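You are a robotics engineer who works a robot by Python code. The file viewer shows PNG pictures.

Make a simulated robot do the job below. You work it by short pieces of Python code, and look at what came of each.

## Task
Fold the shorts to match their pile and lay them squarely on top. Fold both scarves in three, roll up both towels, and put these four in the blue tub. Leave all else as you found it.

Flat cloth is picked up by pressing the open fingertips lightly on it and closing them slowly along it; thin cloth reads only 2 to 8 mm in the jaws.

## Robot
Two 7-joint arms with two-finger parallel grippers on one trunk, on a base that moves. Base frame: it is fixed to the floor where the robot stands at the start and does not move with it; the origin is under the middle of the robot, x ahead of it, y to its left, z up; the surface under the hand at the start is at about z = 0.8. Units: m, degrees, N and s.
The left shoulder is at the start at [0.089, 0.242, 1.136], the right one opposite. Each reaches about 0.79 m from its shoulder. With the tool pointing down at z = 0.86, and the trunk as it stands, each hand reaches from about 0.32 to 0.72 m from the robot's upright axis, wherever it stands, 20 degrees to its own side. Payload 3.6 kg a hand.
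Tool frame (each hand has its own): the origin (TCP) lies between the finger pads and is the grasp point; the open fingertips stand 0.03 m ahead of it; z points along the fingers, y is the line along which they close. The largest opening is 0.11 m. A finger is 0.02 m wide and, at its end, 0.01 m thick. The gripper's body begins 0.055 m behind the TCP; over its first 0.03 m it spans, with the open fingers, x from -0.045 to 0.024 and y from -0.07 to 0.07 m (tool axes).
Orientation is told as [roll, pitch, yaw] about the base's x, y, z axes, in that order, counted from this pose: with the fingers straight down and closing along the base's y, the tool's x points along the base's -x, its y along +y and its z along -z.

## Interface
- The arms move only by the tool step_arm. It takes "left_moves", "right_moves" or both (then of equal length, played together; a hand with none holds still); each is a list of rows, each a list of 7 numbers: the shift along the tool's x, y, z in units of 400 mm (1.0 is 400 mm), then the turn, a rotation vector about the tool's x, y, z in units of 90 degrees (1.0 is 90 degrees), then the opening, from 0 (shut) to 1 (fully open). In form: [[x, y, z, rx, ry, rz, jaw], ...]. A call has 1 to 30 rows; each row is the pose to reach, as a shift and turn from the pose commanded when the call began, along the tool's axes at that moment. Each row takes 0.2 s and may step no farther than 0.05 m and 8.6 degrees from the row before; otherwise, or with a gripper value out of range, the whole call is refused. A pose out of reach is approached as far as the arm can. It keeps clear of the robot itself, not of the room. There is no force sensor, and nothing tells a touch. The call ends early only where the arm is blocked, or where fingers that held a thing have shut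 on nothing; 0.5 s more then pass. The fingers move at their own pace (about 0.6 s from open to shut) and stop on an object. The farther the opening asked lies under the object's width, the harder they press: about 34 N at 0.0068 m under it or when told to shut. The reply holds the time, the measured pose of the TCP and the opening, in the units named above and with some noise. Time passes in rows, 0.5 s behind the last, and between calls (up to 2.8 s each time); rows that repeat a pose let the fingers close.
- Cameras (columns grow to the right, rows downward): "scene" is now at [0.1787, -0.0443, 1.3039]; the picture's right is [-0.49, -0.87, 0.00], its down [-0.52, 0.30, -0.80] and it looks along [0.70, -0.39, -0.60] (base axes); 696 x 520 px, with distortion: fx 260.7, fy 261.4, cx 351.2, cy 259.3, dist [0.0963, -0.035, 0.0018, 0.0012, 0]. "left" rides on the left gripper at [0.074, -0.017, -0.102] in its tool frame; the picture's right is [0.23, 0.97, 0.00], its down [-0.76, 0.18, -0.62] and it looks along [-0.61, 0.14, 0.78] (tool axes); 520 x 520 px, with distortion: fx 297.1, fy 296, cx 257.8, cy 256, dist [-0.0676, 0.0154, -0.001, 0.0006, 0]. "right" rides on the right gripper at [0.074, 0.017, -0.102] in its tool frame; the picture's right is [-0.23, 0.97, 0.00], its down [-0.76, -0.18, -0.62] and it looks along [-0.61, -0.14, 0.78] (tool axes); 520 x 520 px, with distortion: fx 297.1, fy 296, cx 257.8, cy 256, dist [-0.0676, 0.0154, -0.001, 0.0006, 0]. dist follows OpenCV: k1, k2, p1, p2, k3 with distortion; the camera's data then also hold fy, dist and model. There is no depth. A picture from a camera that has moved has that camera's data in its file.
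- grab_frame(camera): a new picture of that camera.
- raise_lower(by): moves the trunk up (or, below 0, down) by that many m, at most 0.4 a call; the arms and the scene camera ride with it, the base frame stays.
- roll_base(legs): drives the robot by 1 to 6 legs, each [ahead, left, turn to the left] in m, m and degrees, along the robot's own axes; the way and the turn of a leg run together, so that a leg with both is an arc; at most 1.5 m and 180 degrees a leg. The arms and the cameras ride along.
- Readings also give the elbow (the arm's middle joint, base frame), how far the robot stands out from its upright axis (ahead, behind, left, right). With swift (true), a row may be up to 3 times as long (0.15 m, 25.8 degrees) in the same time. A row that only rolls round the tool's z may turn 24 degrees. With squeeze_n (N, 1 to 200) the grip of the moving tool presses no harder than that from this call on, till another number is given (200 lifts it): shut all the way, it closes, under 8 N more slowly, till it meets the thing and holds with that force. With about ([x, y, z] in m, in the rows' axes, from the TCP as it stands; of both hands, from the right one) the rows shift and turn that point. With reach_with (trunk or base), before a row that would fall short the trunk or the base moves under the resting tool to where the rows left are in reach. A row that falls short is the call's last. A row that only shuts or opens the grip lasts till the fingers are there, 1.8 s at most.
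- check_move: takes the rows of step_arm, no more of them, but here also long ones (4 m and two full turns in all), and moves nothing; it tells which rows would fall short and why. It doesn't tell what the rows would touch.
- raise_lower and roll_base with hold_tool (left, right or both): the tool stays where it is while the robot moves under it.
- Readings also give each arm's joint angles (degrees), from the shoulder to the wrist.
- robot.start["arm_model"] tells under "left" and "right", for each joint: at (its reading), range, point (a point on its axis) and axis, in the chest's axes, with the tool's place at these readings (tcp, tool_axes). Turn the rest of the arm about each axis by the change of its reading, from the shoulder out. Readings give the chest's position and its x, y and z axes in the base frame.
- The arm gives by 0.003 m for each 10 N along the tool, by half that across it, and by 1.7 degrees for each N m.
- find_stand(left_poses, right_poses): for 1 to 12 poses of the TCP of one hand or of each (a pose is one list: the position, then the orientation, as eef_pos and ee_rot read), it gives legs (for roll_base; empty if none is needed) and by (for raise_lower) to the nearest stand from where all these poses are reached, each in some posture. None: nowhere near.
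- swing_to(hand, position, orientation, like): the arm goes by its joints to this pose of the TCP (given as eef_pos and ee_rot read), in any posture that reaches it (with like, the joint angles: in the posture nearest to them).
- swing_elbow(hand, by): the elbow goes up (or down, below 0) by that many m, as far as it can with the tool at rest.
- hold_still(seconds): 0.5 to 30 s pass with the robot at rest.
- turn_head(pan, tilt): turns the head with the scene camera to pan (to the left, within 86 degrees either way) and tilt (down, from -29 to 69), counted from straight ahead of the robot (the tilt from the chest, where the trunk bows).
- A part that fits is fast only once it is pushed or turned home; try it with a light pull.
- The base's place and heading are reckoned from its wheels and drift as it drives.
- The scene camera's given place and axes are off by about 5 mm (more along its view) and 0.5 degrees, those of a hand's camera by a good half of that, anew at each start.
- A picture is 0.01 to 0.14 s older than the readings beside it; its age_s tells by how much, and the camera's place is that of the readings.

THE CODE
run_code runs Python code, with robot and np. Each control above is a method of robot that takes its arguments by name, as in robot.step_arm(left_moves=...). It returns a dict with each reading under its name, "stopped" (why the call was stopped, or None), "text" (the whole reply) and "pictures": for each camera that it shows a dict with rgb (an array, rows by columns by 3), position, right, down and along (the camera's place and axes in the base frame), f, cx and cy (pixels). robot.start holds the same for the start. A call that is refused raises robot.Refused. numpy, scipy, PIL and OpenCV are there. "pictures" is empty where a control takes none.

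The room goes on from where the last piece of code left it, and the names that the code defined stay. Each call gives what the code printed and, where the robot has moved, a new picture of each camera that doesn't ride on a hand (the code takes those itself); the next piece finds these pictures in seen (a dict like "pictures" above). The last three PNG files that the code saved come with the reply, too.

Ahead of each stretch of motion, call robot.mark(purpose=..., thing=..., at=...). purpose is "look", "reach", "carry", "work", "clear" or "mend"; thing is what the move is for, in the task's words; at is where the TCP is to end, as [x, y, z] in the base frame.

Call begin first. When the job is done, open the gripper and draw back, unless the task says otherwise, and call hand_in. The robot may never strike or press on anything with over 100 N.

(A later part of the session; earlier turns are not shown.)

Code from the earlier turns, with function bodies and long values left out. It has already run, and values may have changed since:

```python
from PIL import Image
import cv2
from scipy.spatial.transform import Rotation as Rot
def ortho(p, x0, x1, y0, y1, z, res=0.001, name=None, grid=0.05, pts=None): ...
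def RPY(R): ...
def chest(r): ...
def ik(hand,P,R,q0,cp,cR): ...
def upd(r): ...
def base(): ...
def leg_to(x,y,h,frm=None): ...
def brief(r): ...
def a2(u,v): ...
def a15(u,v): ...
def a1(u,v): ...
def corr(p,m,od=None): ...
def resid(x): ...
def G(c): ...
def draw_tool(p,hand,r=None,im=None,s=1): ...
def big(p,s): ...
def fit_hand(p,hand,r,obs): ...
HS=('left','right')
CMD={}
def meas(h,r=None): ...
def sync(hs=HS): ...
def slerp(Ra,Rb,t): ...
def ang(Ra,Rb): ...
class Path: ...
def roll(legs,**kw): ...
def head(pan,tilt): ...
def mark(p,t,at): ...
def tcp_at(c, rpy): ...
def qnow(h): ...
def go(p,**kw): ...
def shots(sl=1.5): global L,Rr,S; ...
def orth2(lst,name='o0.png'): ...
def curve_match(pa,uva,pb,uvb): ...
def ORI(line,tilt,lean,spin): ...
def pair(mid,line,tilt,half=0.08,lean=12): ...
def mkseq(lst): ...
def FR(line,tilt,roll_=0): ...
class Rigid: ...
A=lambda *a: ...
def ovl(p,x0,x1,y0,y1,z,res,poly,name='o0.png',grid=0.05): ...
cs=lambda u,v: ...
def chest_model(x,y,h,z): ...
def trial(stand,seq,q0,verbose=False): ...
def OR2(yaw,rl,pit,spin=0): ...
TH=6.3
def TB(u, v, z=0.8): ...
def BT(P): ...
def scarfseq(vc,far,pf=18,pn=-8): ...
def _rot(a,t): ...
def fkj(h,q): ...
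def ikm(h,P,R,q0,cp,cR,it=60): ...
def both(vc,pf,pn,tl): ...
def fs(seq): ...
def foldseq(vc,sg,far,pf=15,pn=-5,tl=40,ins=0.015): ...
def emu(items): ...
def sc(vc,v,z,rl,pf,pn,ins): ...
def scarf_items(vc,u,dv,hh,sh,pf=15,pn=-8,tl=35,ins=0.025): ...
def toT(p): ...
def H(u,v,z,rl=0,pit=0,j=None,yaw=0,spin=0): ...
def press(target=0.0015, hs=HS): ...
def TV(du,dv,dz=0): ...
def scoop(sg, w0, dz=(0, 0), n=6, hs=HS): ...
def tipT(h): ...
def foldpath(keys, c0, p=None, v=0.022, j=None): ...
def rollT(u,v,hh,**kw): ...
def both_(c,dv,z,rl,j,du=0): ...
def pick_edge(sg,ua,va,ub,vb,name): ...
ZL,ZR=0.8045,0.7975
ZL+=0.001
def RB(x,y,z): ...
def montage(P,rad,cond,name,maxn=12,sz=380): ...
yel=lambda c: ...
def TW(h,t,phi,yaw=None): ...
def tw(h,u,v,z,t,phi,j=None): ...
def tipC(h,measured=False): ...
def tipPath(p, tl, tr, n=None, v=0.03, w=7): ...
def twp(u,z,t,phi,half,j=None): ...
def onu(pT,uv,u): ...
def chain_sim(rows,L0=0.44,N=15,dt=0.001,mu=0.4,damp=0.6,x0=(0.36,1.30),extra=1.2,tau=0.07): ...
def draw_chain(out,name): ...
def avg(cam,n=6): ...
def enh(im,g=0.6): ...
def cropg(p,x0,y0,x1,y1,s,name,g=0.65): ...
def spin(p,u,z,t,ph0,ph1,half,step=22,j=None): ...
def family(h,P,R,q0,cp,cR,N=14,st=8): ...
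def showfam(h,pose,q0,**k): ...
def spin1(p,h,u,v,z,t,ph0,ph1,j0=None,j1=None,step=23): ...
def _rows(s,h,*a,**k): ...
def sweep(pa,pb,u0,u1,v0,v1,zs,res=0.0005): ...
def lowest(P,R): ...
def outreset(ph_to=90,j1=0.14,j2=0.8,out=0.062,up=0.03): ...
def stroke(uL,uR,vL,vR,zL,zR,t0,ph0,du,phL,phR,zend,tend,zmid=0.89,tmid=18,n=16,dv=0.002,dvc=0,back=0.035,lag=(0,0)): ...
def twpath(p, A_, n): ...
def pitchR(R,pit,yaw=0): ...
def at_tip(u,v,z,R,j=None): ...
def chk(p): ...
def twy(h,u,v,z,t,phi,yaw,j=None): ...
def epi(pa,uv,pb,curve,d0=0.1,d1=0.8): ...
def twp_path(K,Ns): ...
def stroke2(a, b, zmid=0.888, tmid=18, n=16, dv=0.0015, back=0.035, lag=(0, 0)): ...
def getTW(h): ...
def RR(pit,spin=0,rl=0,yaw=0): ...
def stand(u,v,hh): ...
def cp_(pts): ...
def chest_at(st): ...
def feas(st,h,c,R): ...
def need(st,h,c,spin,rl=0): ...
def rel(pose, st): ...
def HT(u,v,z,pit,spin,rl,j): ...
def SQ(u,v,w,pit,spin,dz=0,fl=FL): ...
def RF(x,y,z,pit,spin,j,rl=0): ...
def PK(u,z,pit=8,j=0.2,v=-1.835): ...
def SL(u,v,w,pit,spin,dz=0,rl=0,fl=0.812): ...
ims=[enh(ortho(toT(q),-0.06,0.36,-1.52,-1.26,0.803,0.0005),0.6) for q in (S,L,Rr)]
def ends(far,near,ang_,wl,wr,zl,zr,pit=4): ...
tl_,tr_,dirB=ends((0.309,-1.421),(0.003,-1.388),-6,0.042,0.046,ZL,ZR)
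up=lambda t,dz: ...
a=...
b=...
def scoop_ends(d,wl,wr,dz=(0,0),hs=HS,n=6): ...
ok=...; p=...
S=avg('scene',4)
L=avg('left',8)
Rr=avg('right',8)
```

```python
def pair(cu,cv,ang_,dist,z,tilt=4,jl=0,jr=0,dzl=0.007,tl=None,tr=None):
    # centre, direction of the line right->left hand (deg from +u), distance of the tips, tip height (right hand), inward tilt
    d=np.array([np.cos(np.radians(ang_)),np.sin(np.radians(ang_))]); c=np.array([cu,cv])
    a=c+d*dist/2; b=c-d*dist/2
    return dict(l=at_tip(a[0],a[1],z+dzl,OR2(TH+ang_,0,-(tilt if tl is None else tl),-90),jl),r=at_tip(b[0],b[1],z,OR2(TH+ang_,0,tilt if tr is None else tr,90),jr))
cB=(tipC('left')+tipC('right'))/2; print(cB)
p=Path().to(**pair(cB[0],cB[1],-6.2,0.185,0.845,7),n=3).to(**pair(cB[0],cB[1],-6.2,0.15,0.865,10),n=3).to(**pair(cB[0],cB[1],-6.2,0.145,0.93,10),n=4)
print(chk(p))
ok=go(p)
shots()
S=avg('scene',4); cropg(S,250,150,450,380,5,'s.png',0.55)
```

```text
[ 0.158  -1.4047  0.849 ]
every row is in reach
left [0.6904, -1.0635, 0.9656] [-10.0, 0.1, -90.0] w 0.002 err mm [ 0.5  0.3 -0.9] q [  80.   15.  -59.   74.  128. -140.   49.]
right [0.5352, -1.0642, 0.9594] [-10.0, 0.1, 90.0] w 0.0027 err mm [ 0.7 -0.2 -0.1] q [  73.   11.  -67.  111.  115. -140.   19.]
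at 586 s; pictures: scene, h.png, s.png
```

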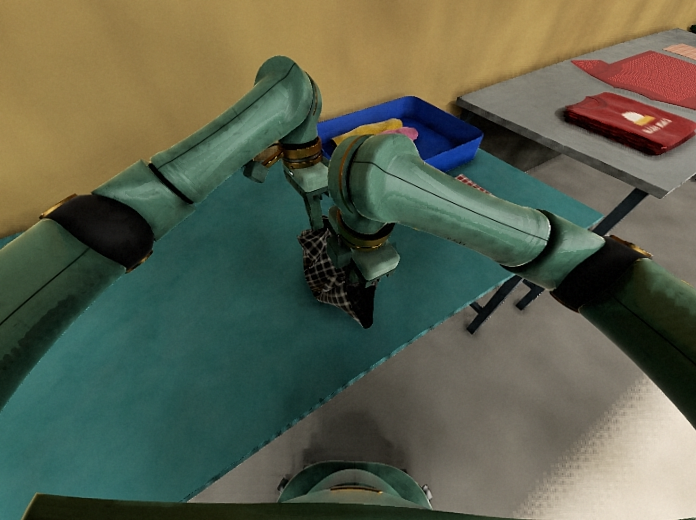

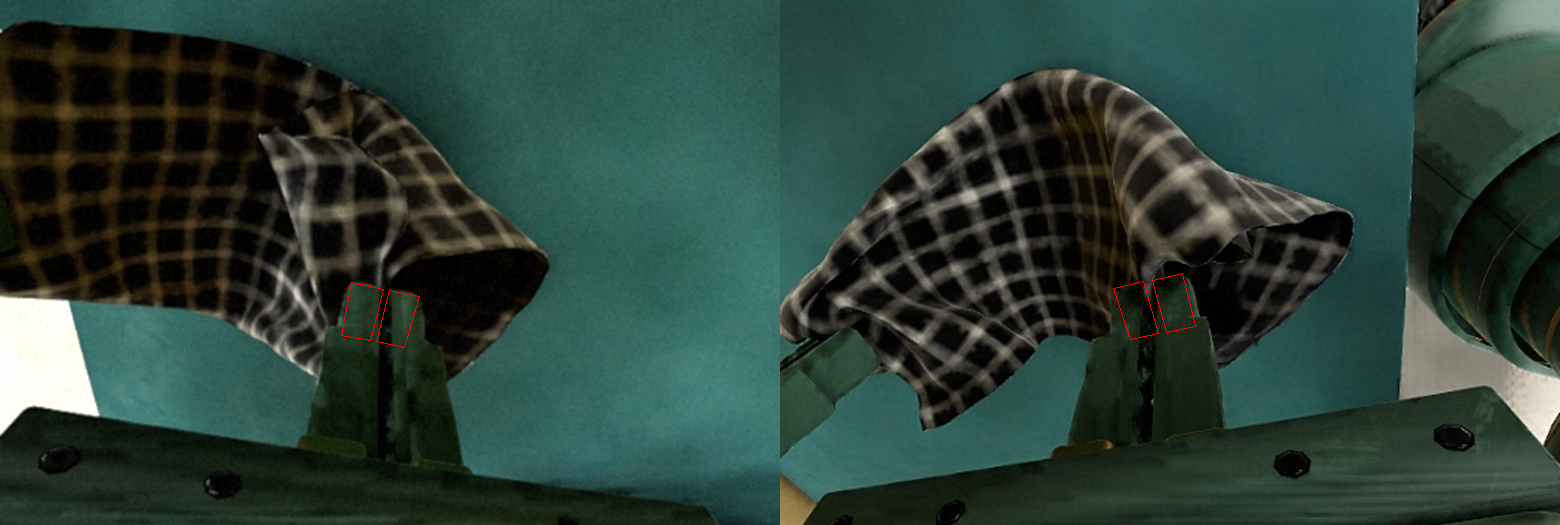

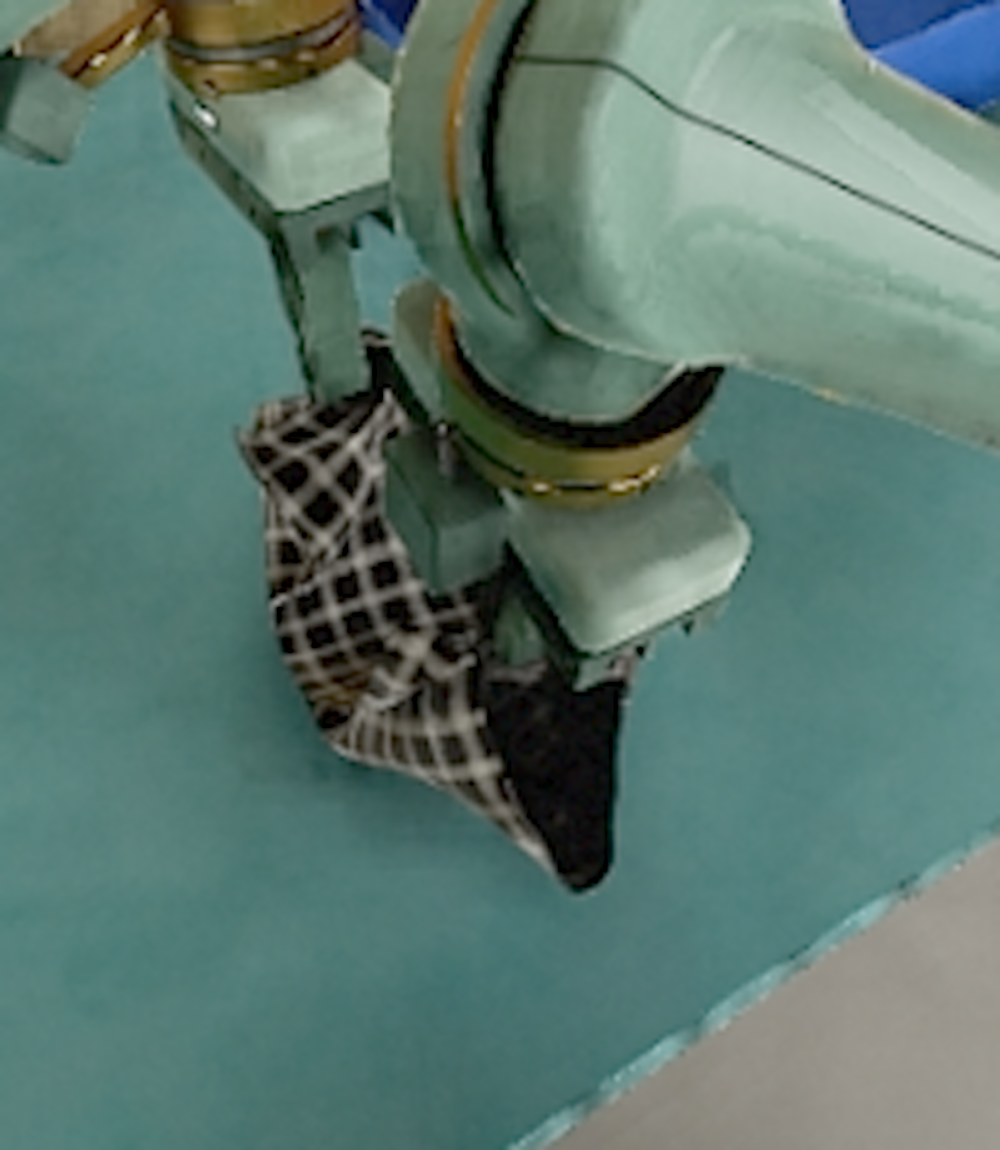

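```python
stT=stand(-0.222,-1.755,-5)
def to_cur(cu,cv,ang_,st):
    b=base(); dh=b[2]-st[2]; Rz=Rot.from_euler('z',dh,degrees=True).as_matrix()
    P=Rz@(TB(cu,cv)-[st[0],st[1],0])+[b[0],b[1],0]; q=BT(P); return q[0],q[1],ang_+dh
def pairpath(p,keys,n):
    from scipy.interpolate import PchipInterpolator
    f=PchipInterpolator(np.linspace(0,1,len(keys)),np.array(keys,float))
    for i in range(1,n+1): p.to(**pair(*f(i/n)),n=1)
    return p
e=to_cur(0.40,-1.835,87,stT); print(e)
k0=[cB[0],cB[1],-6.2,0.145,0.93,10]; k2=[e[0],e[1],e[2],0.145,1.01,10]; k1=list((np.array(k0)+k2)/2); k1[4]=0.99
p=pairpath(Path(),[k0,k1,k2],10)
print(chk(p))
mark('carry','black scarf (folded) to the blue tub',TB(0.42,-1.72,0.84))
ok=go(p)
if ok:
    r=rollT(-0.222,-1.755,-5); head(-2,46)
shots()
S=avg('scene',6); cropg(S,220,130,500,330,5,'s.png',0.55)
St=toT(S); a=ortho(St,-0.12,0.78,-2.2,-1.5,0.80,0.001); b=ortho(St,-0.12,0.78,-2.2,-1.5,0.878,0.001)
Image.fromarray(np.hstack([enh(a,0.55),enh(b,0.55)])).save('o.png')
print(tipC('left'),tipC('right'),BT(base()))
```

```text
(np.float64(0.222663696623322), np.float64(-1.5476483853868277), np.float64(53.5))
every row is in reach
left [0.7318, -1.1318, 1.0452] [-9.9, -0.2, -30.2] w 0.0019 err mm [ 0.6 -0.1 -1.3] q [  96.    7.  -65.   52.  122. -124.   89.]
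right [0.6535, -1.2661, 1.0393] [-10.2, 0.1, 149.7] w 0.0027 err mm [ 0.4 -0.1 -0.2] q [  87.    7.  -44.   54.  115. -142.  -90.]
base [0.2745, -1.44, 1.0] None
[ 0.4046 -1.7493  1.0156] [ 0.396  -1.894   1.0098] [-0.219  -1.7413]
at 596 s; pictures: scene, h.png, s.png, o.png
```

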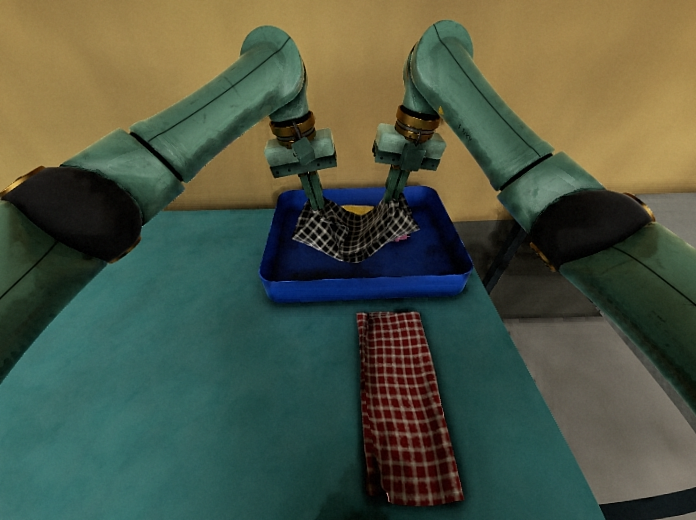

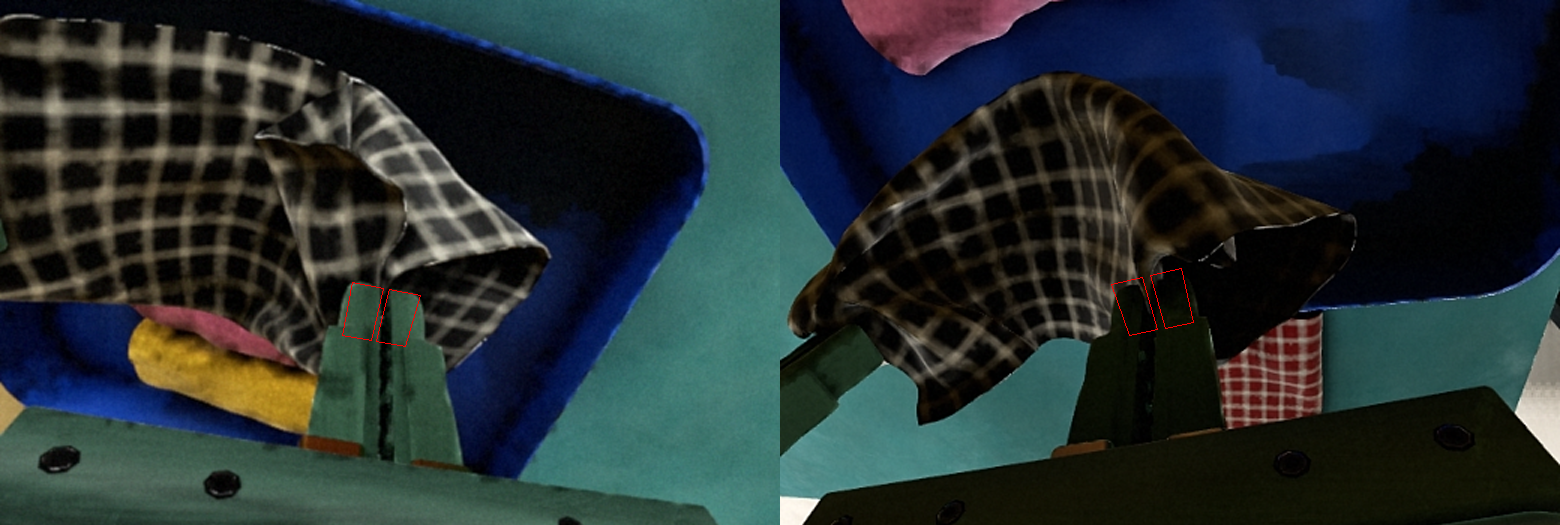

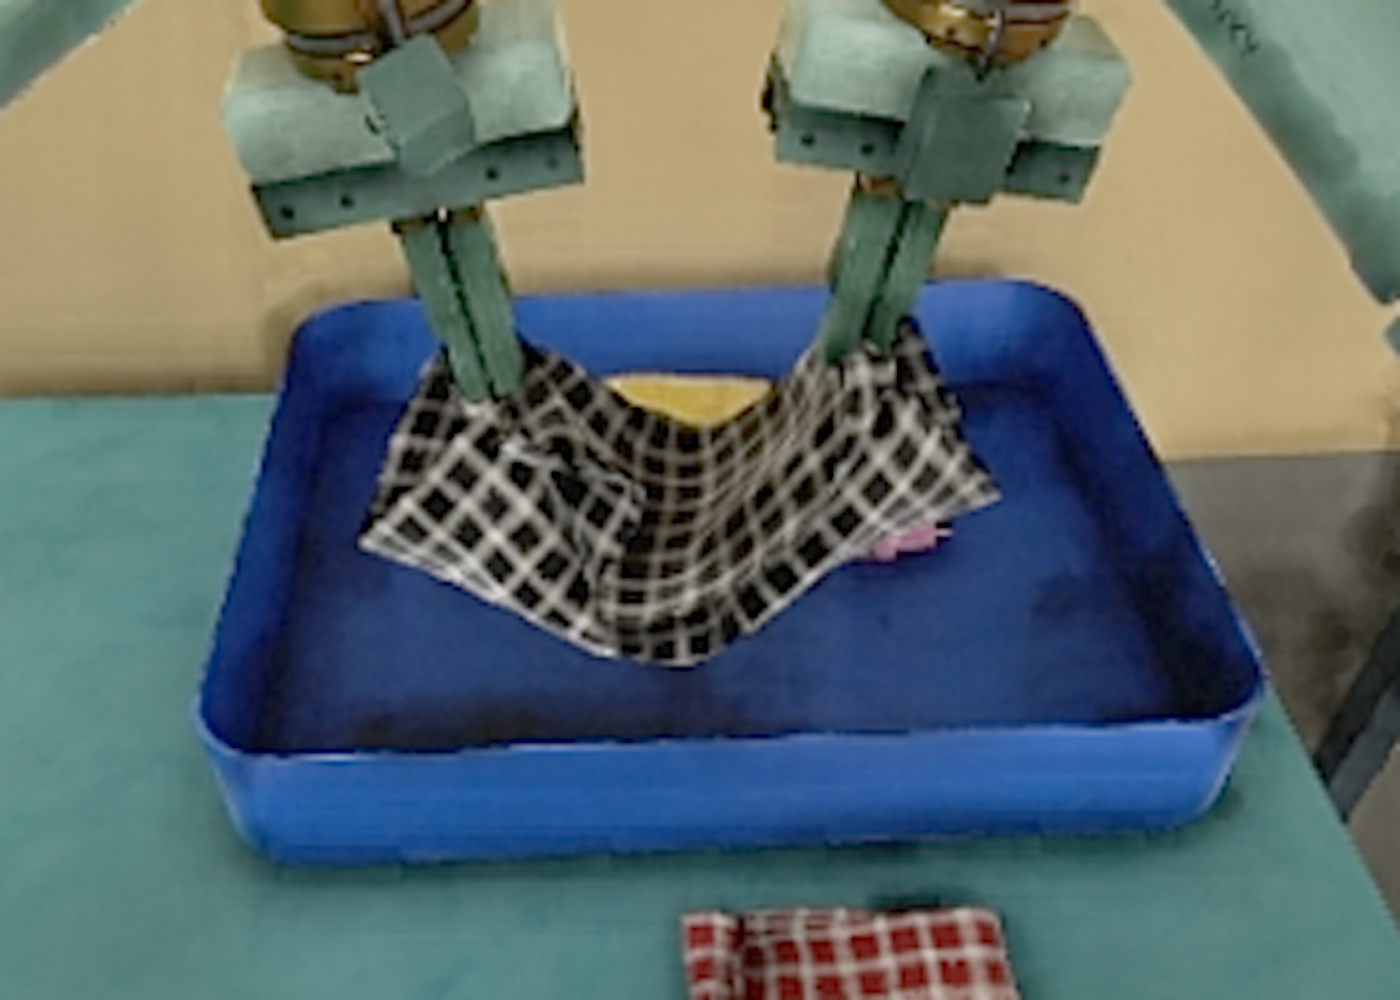

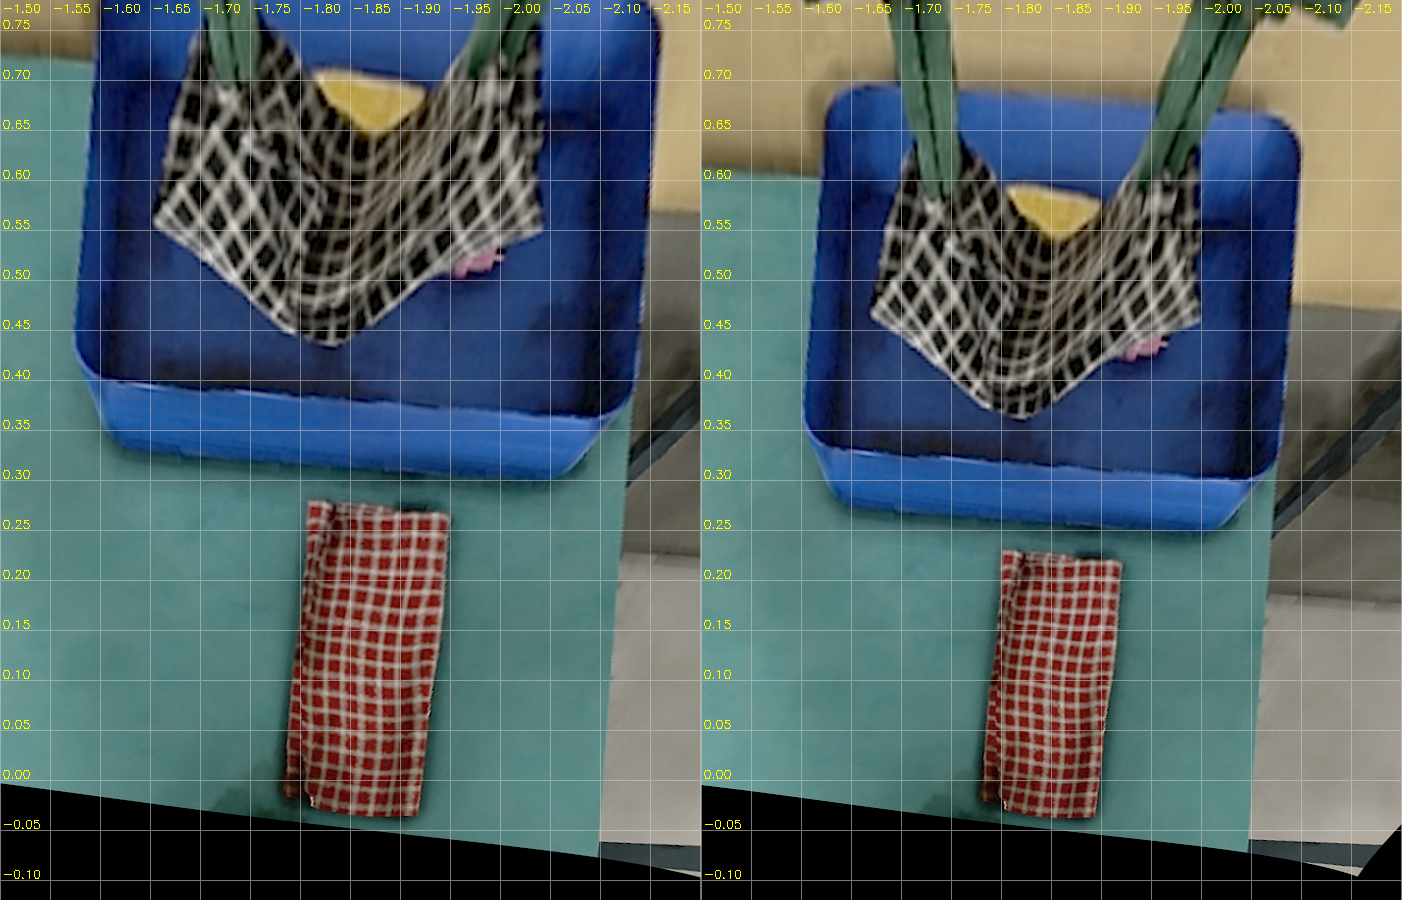

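```python
CU,CV,AN=0.405,-1.842,85.7
c=(tipC('left')+tipC('right'))/2
p=pairpath(Path(),[[c[0],c[1],86.6,0.145,1.01,10],[CU+0.002,CV,AN,0.145,0.96,10],[CU,CV,AN,0.145,0.915,10]],5)
p=pairpath(p,[[CU,CV,AN,0.145,0.915,10],[CU,CV,AN,0.148,0.885,10],[CU,CV,AN,0.165,0.862,9],[CU,CV,AN,0.195,0.843,7],[CU,CV,AN,0.222,0.828,4]],10)
print(chk(p))
mark('carry','black scarf (folded) into the blue tub',p.p['left'][-1][0])
ok=go(p)
shots()
S=avg('scene',6); cropg(S,220,130,500,330,5,'s.png',0.55)
```

```text
every row is in reach
left [0.9013, -1.3586, 0.8656] [-4.1, -0.1, 1.8] w 0.0019 err mm [-0.4 -0.2  0.7] q [  80.    3.  -68.   42.   98. -105.   69.]
right [0.9096, -1.5845, 0.8573] [-3.9, 0.1, -177.9] w 0.0027 err mm [-0.  -0.  -0.6] q [  71.    9.  -44.   49.   85. -117. -117.]
at 600 s; pictures: scene, h.png, s.png
```

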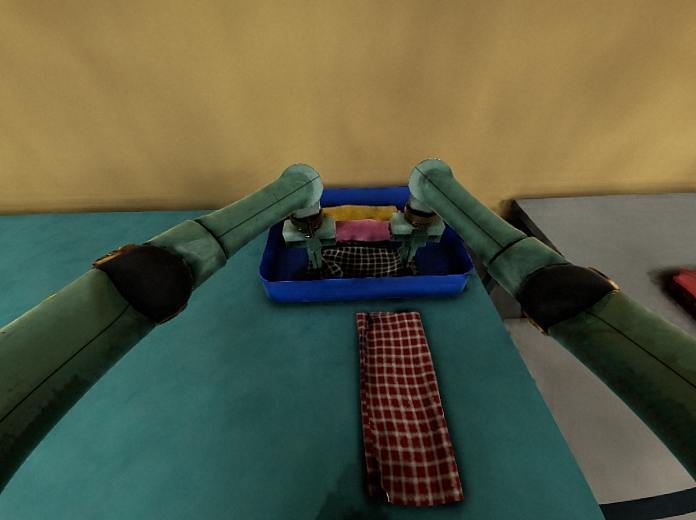

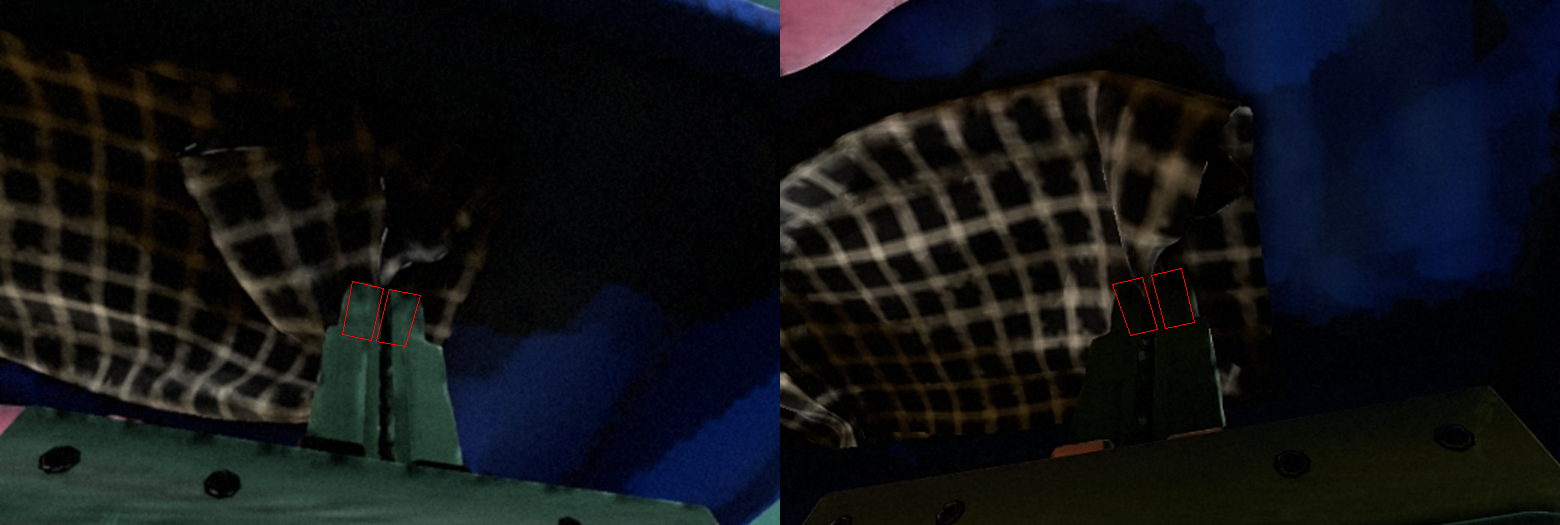

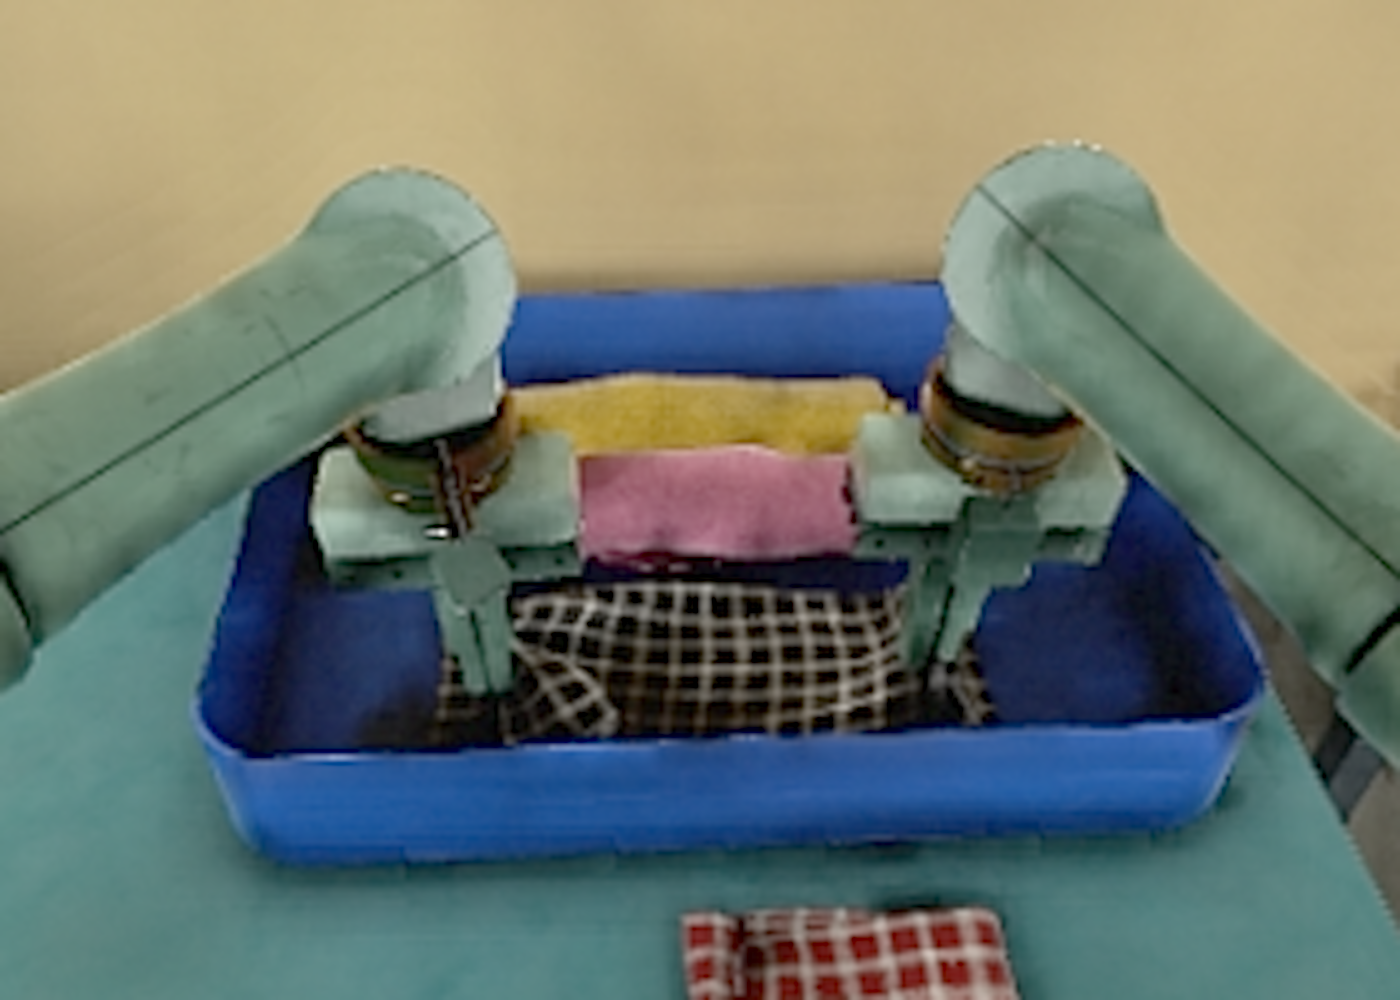

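```python
L=avg('left',12); Rr=avg('right',12)
cropg(L,0,0,400,300,3,'l.png',0.35); cropg(Rr,0,0,400,310,3,'r.png',0.35)
a=ortho(toT(L),0.28,0.54,-1.90,-1.62,0.812,0.0004); b=ortho(toT(Rr),0.28,0.54,-2.06,-1.78,0.806,0.0004)
Image.fromarray(np.hstack([enh(a,0.4),enh(b,0.4)])).save('o.png')
```

```text
at 600 s; pictures: l.png, r.png, o.png
```

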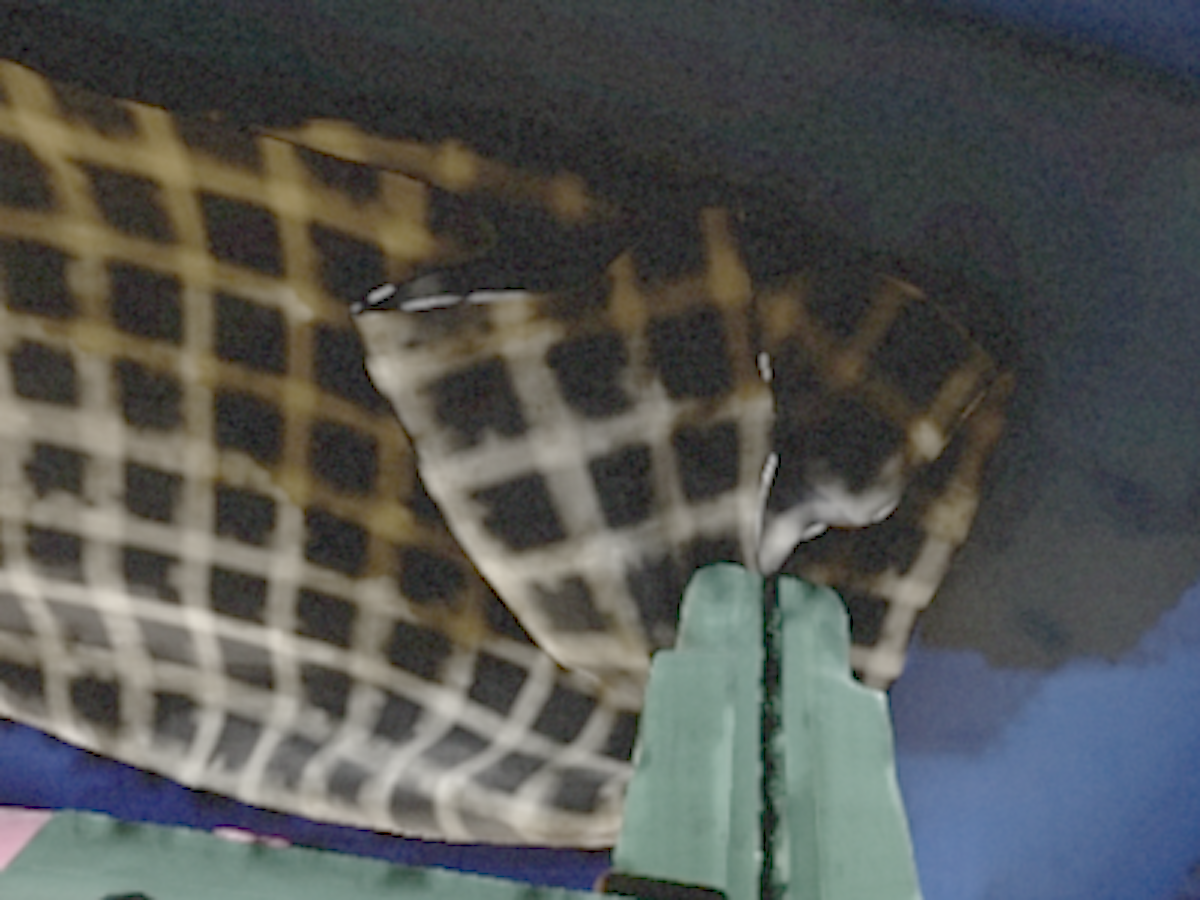

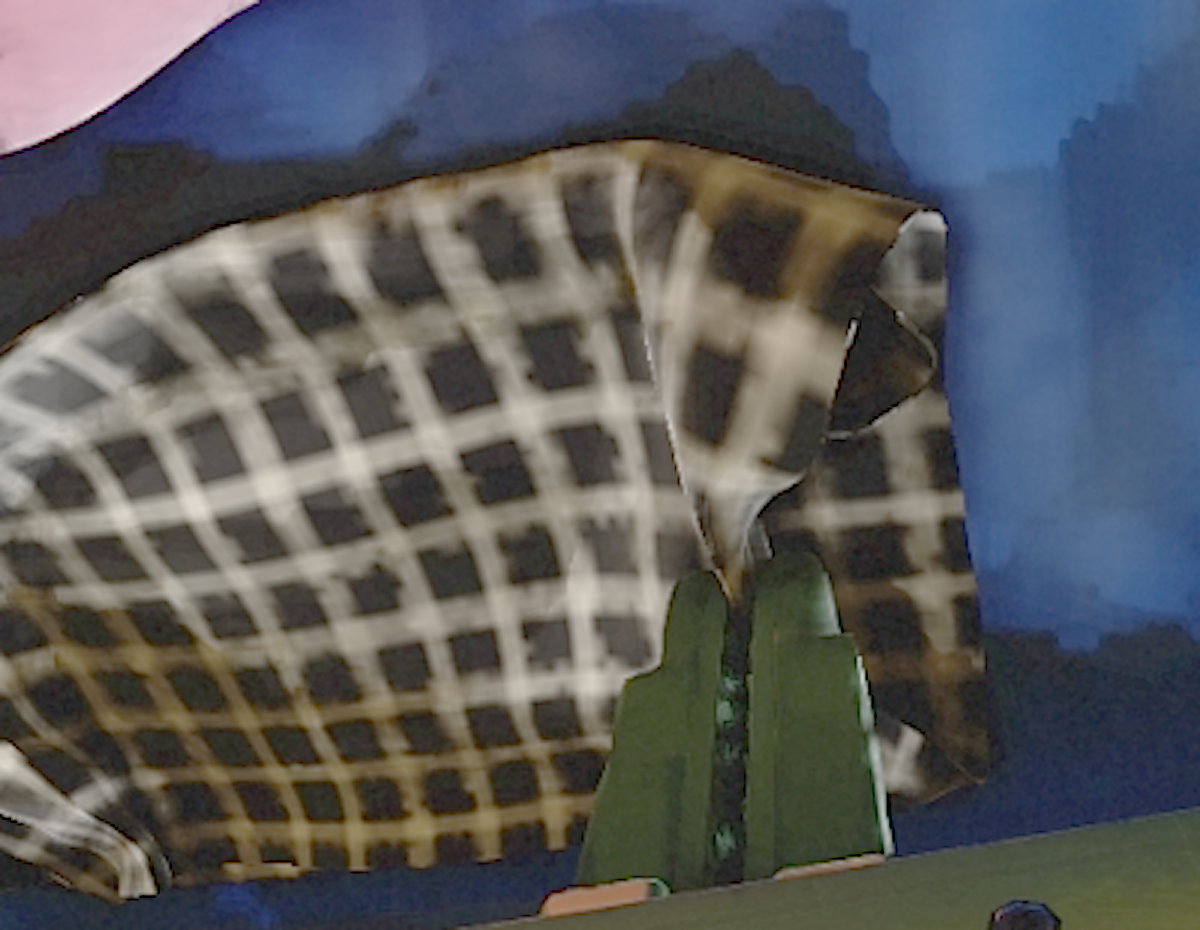

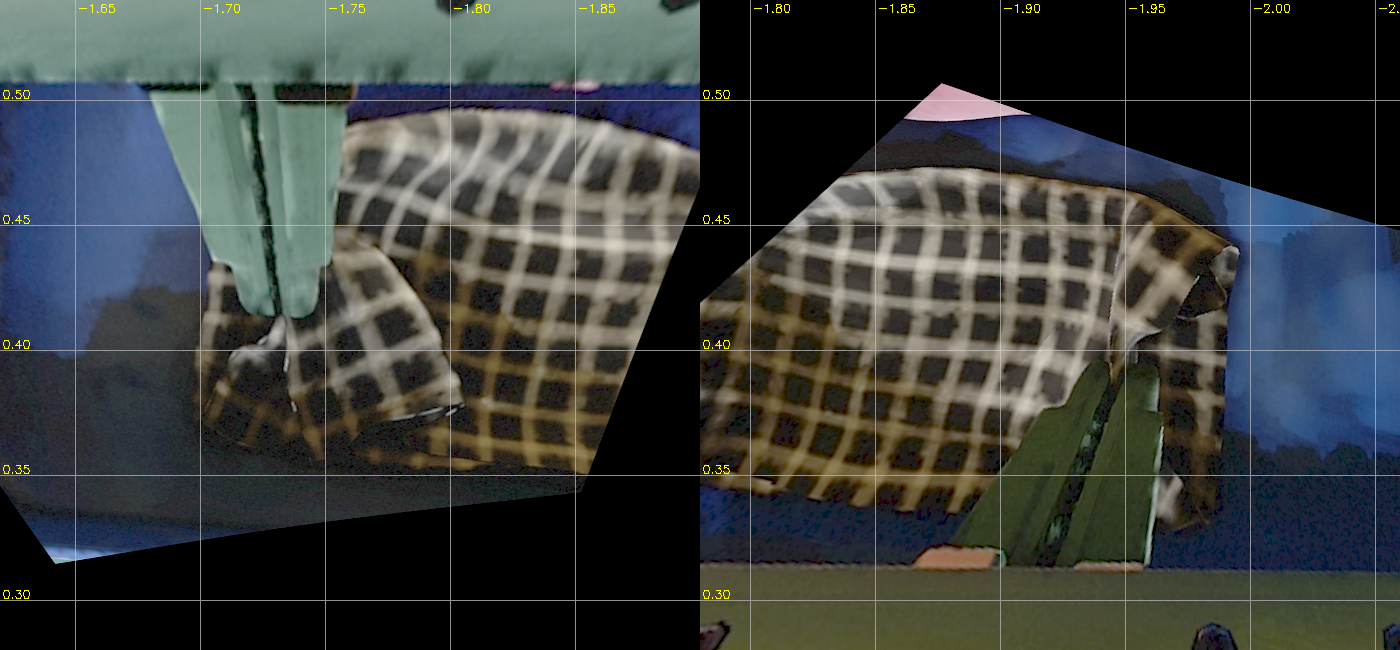

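```python
p=Path().to(**pair(CU,CV,AN,0.238,0.817,2),n=3)
p.to(**pair(CU,CV,AN,0.262,0.815,0,0.24,0.24),n=3)
p.to(**pair(CU,CV,AN,0.345,0.814,0,0.24,0.24),n=5)
p.to(**pair(CU,CV,AN,0.355,0.835,0,0.24,0.24),n=2).to(**pair(CU,CV,AN,0.335,0.89,0,0.24,0.24),n=2)
print(chk(p))
mark('clear','black scarf (folded)',p.p['left'][-1][0])
ok=go(p)
shots()
S=avg('scene',6); cropg(S,220,130,500,330,5,'s.png',0.5)
L=avg('left',10); Rr=avg('right',10)
a=ortho(toT(L),0.28,0.54,-1.92,-1.62,0.812,0.0004); b=ortho(toT(Rr),0.28,0.54,-2.06,-1.76,0.806,0.0004)
Image.fromarray(np.hstack([enh(a,0.4),enh(b,0.4)])).save('o.png')
```

```text
every row is in reach
left [0.8997, -1.3033, 0.9271] [0.0, -0.2, 1.9] w 0.0269 err mm [-0.1  0.7  0.1] q [  84.   12.  -67.   54.  107. -119.   79.]
right [0.9117, -1.6393, 0.9202] [0.1, 0.0, -178.1] w 0.0267 err mm [ 0.2 -0.5  0.2] q [  74.   16.  -43.   56.   95. -133. -108.]
at 603 s; pictures: scene, h.png, s.png, o.png
```

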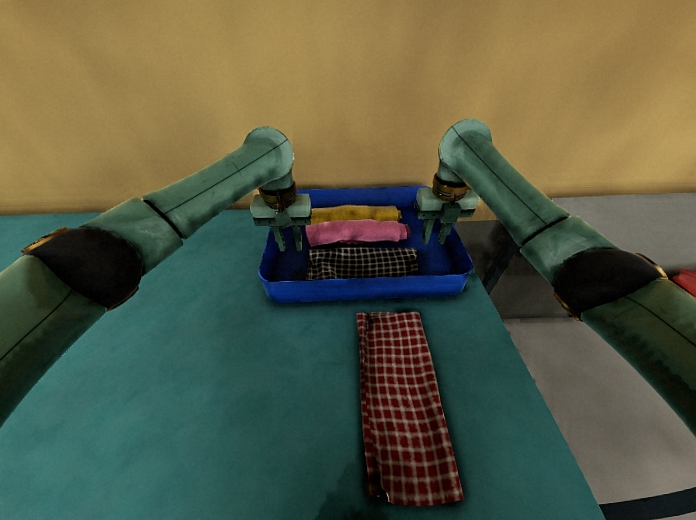

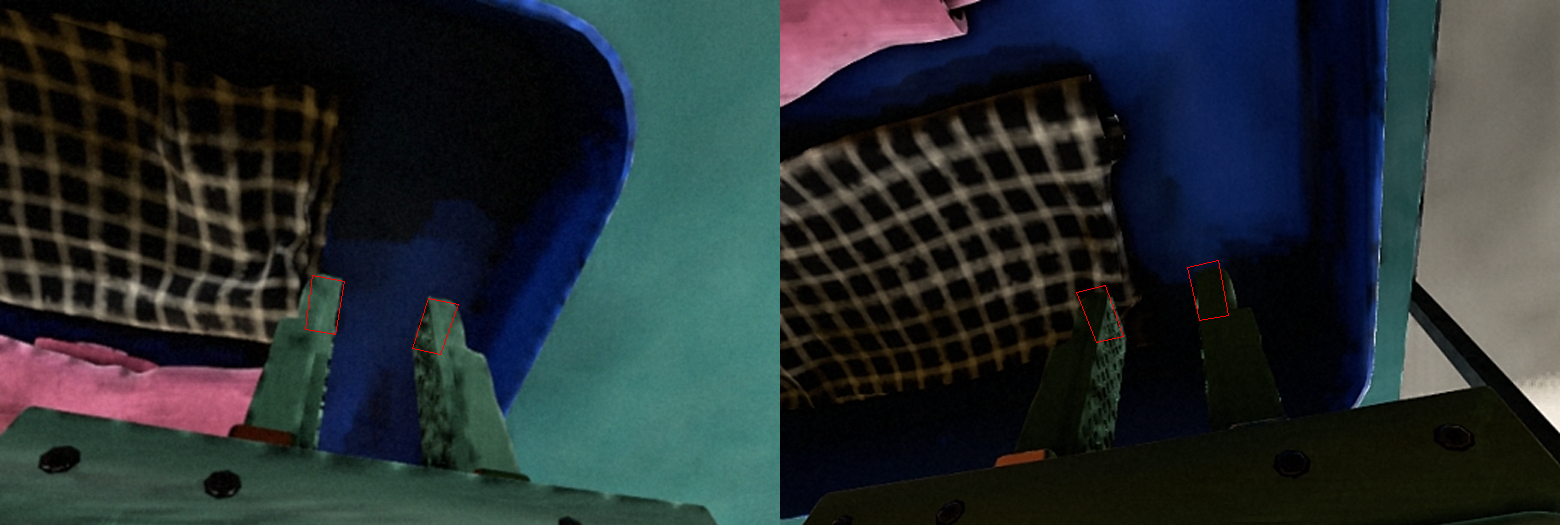

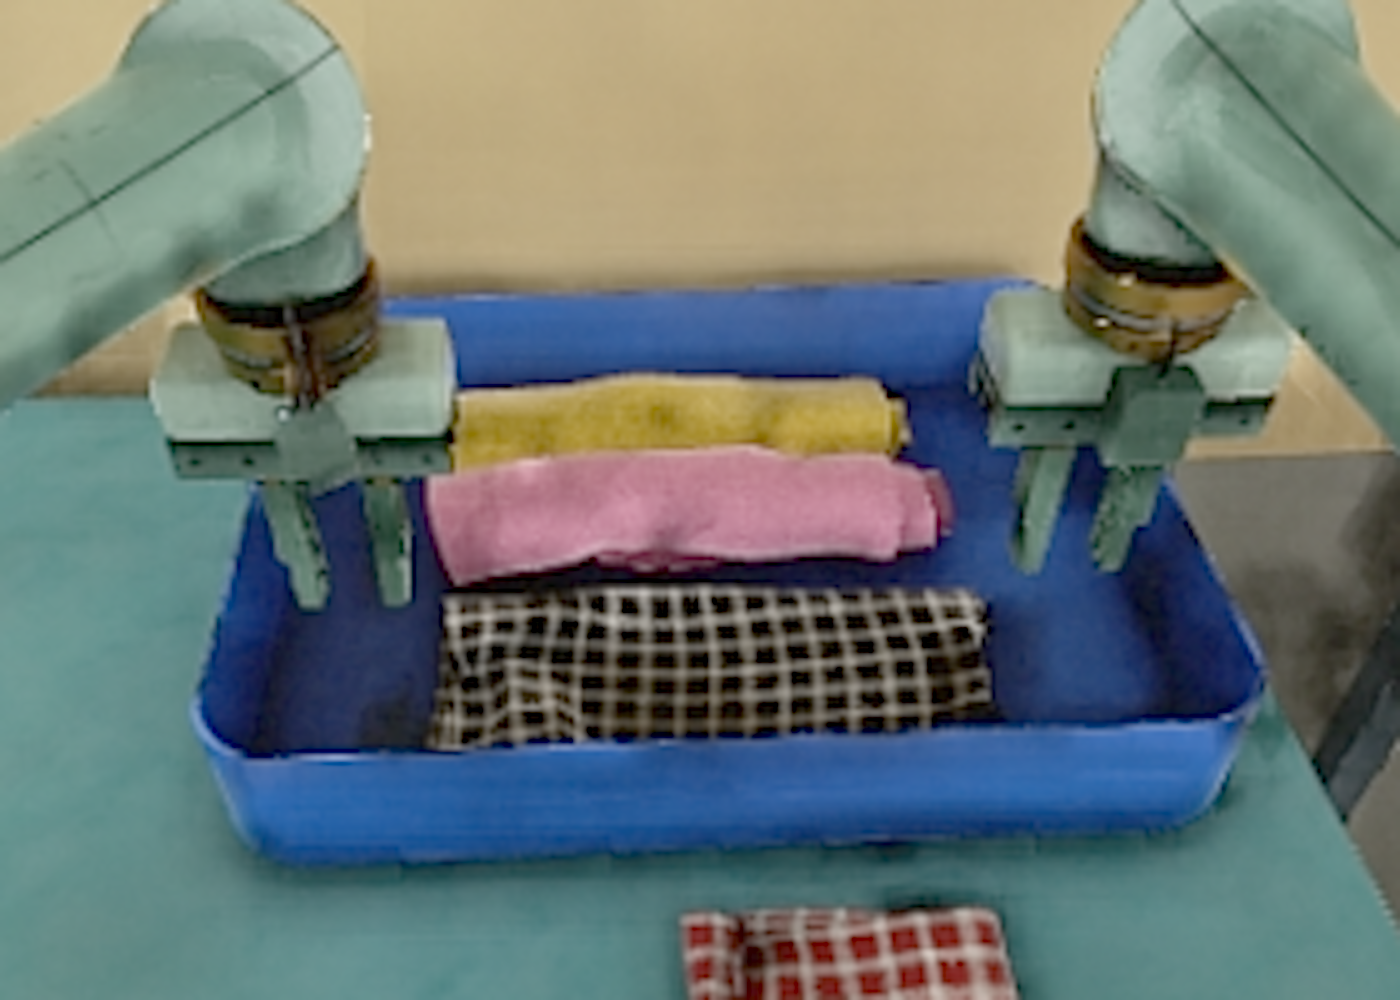

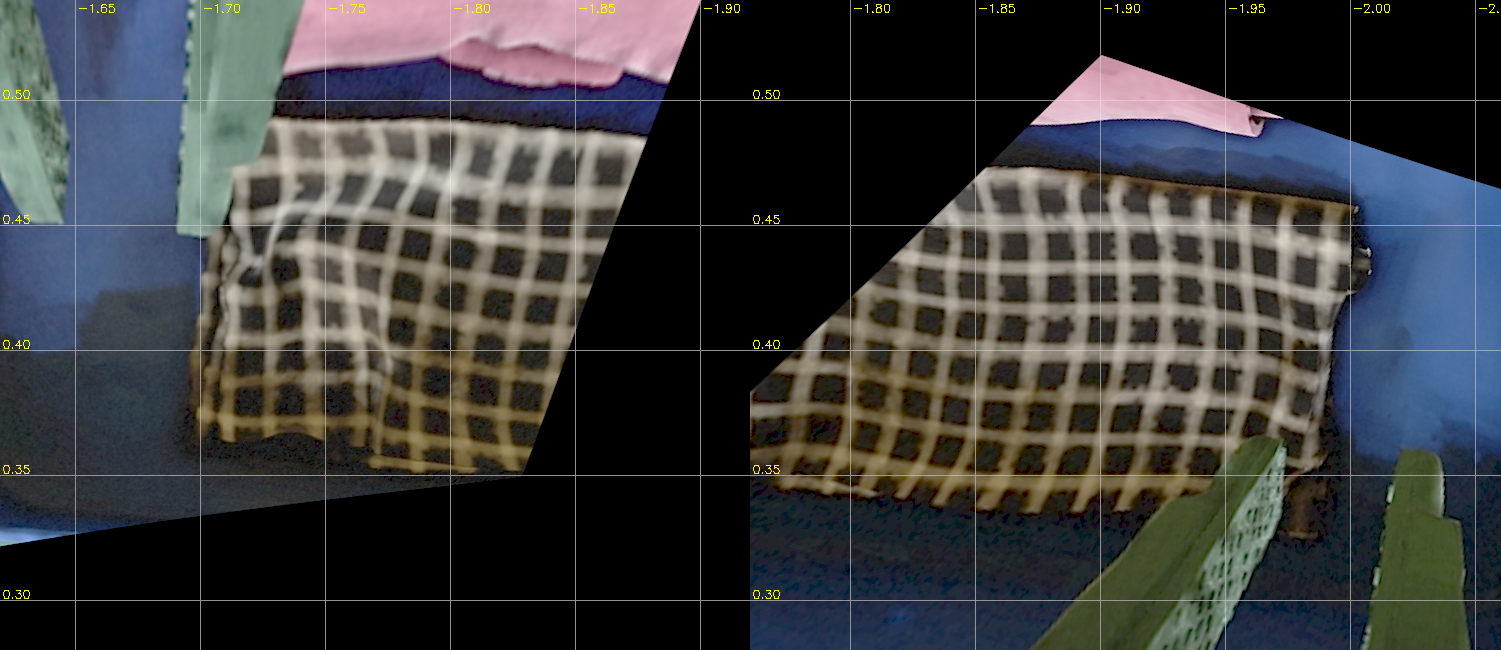

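```python
stR=stand(-0.315,-1.60,-38)
aL=HT(0.225,-1.876,0.925,-4,-95,0,0.38); aR=HT(-0.01,-1.852,0.925,4,85,0,0.42)
cR_=(np.array([0.225,-1.876])+[-0.01,-1.852])/2
e=to_cur(cR_[0],cR_[1],-5.5,stR); print(e)
k0=[CU,CV,AN,0.335,0.89,0,0.24,0.24]; k2=[e[0],e[1],e[2],0.236,0.925,4,0.38,0.42]; k1=list((np.array(k0)+k2)/2); k1[4]=0.94
ka=list(0.85*np.array(k0)+0.15*np.array(k2)); ka[4]=0.925
p=pairpath(Path(),[k0,ka],2); p=pairpath(p,[ka,k1,k2],7)
print(chk(p))
mark('reach','red scarf (folded)',aR[0])
ok=go(p)
Lm,Rm=avg('left',6),avg('right',6)
if ok:
    r=rollT(-0.315,-1.60,-38); head(8,50)
shots()
S=avg('scene',6); L=avg('left',6); Rr=avg('right',6)
ims=[enh(ortho(toT(q),-0.10,0.36,-1.99,-1.73,z_,0.0005),0.6) for q,z_ in ((S,0.803),(L,0.809),(Rr,0.802))]
Image.fromarray(np.hstack(ims)).save('o.png')
print(tipC('left'),tipC('right'),BT(base()))
```

```text
(np.float64(0.2791606194603186), np.float64(-1.7351910629894787), np.float64(27.200000000000003))
every row is in reach
Traceback (most recent call last):
  File "code241", line 10, in <module>
    ok=go(p)
  File "code30", line 7, in go
    return p.run(**kw)
           ~~~~~^^^^^^
  File "code11", line 59, in run
    r=upd(robot.step_arm(**{h+'_moves':s.rows(h,i,j) for h in s.used},**kw))
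          ~~~~~~~~~~~~~~^^^^^^^^^^^^^^^^^^^^^^^^^^^^^^^^^^^^^^^^^^^^^^^^^^^
Refused: row 9 steps farther than a row can; nothing moved
at 603 s; pictures: scene
```

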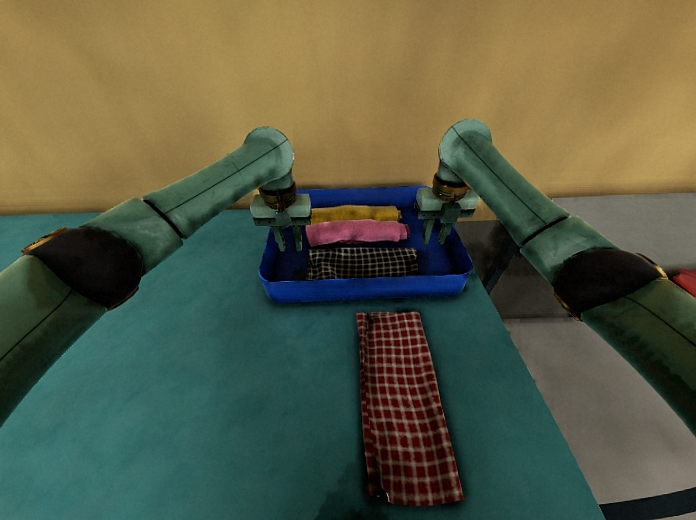

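```python
p=pairpath(Path(),[k0,ka],2); p=pairpath(p,[ka,k1,k2],9)
ok=go(p)
Lm,Rm=avg('left',6),avg('right',6)
if ok:
    r=rollT(-0.315,-1.60,-38); head(8,50)
shots()
S=avg('scene',6); L=avg('left',6); Rr=avg('right',6)
ims=[enh(ortho(toT(q),-0.10,0.36,-1.99,-1.73,z_,0.0005),0.6) for q,z_ in ((S,0.803),(L,0.809),(Rr,0.802))]
Image.fromarray(np.hstack(ims)).save('o.png')
print(tipC('left'),tipC('right'),BT(base()))
```

```text
left [0.8687, -1.3123, 0.9617] [-4.0, 0.1, -56.7] w 0.0429 err mm [-0.3  0.5 -0.2] q [  84.   14.  -61.   64.  117. -133.   34.]
right [0.6689, -1.4461, 0.9545] [-4.2, -0.1, 123.4] w 0.0456 err mm [ 0.2 -0.7 -0.4] q [  85.   17.  -80.  114.  119. -123.   14.]
base [0.1648, -1.3134, -32.1] None
[ 0.2232 -1.8833  0.9321] [-0.0115 -1.8585  0.9244] [-0.314  -1.6039]
at 609 s; pictures: scene, h.png, o.png
```

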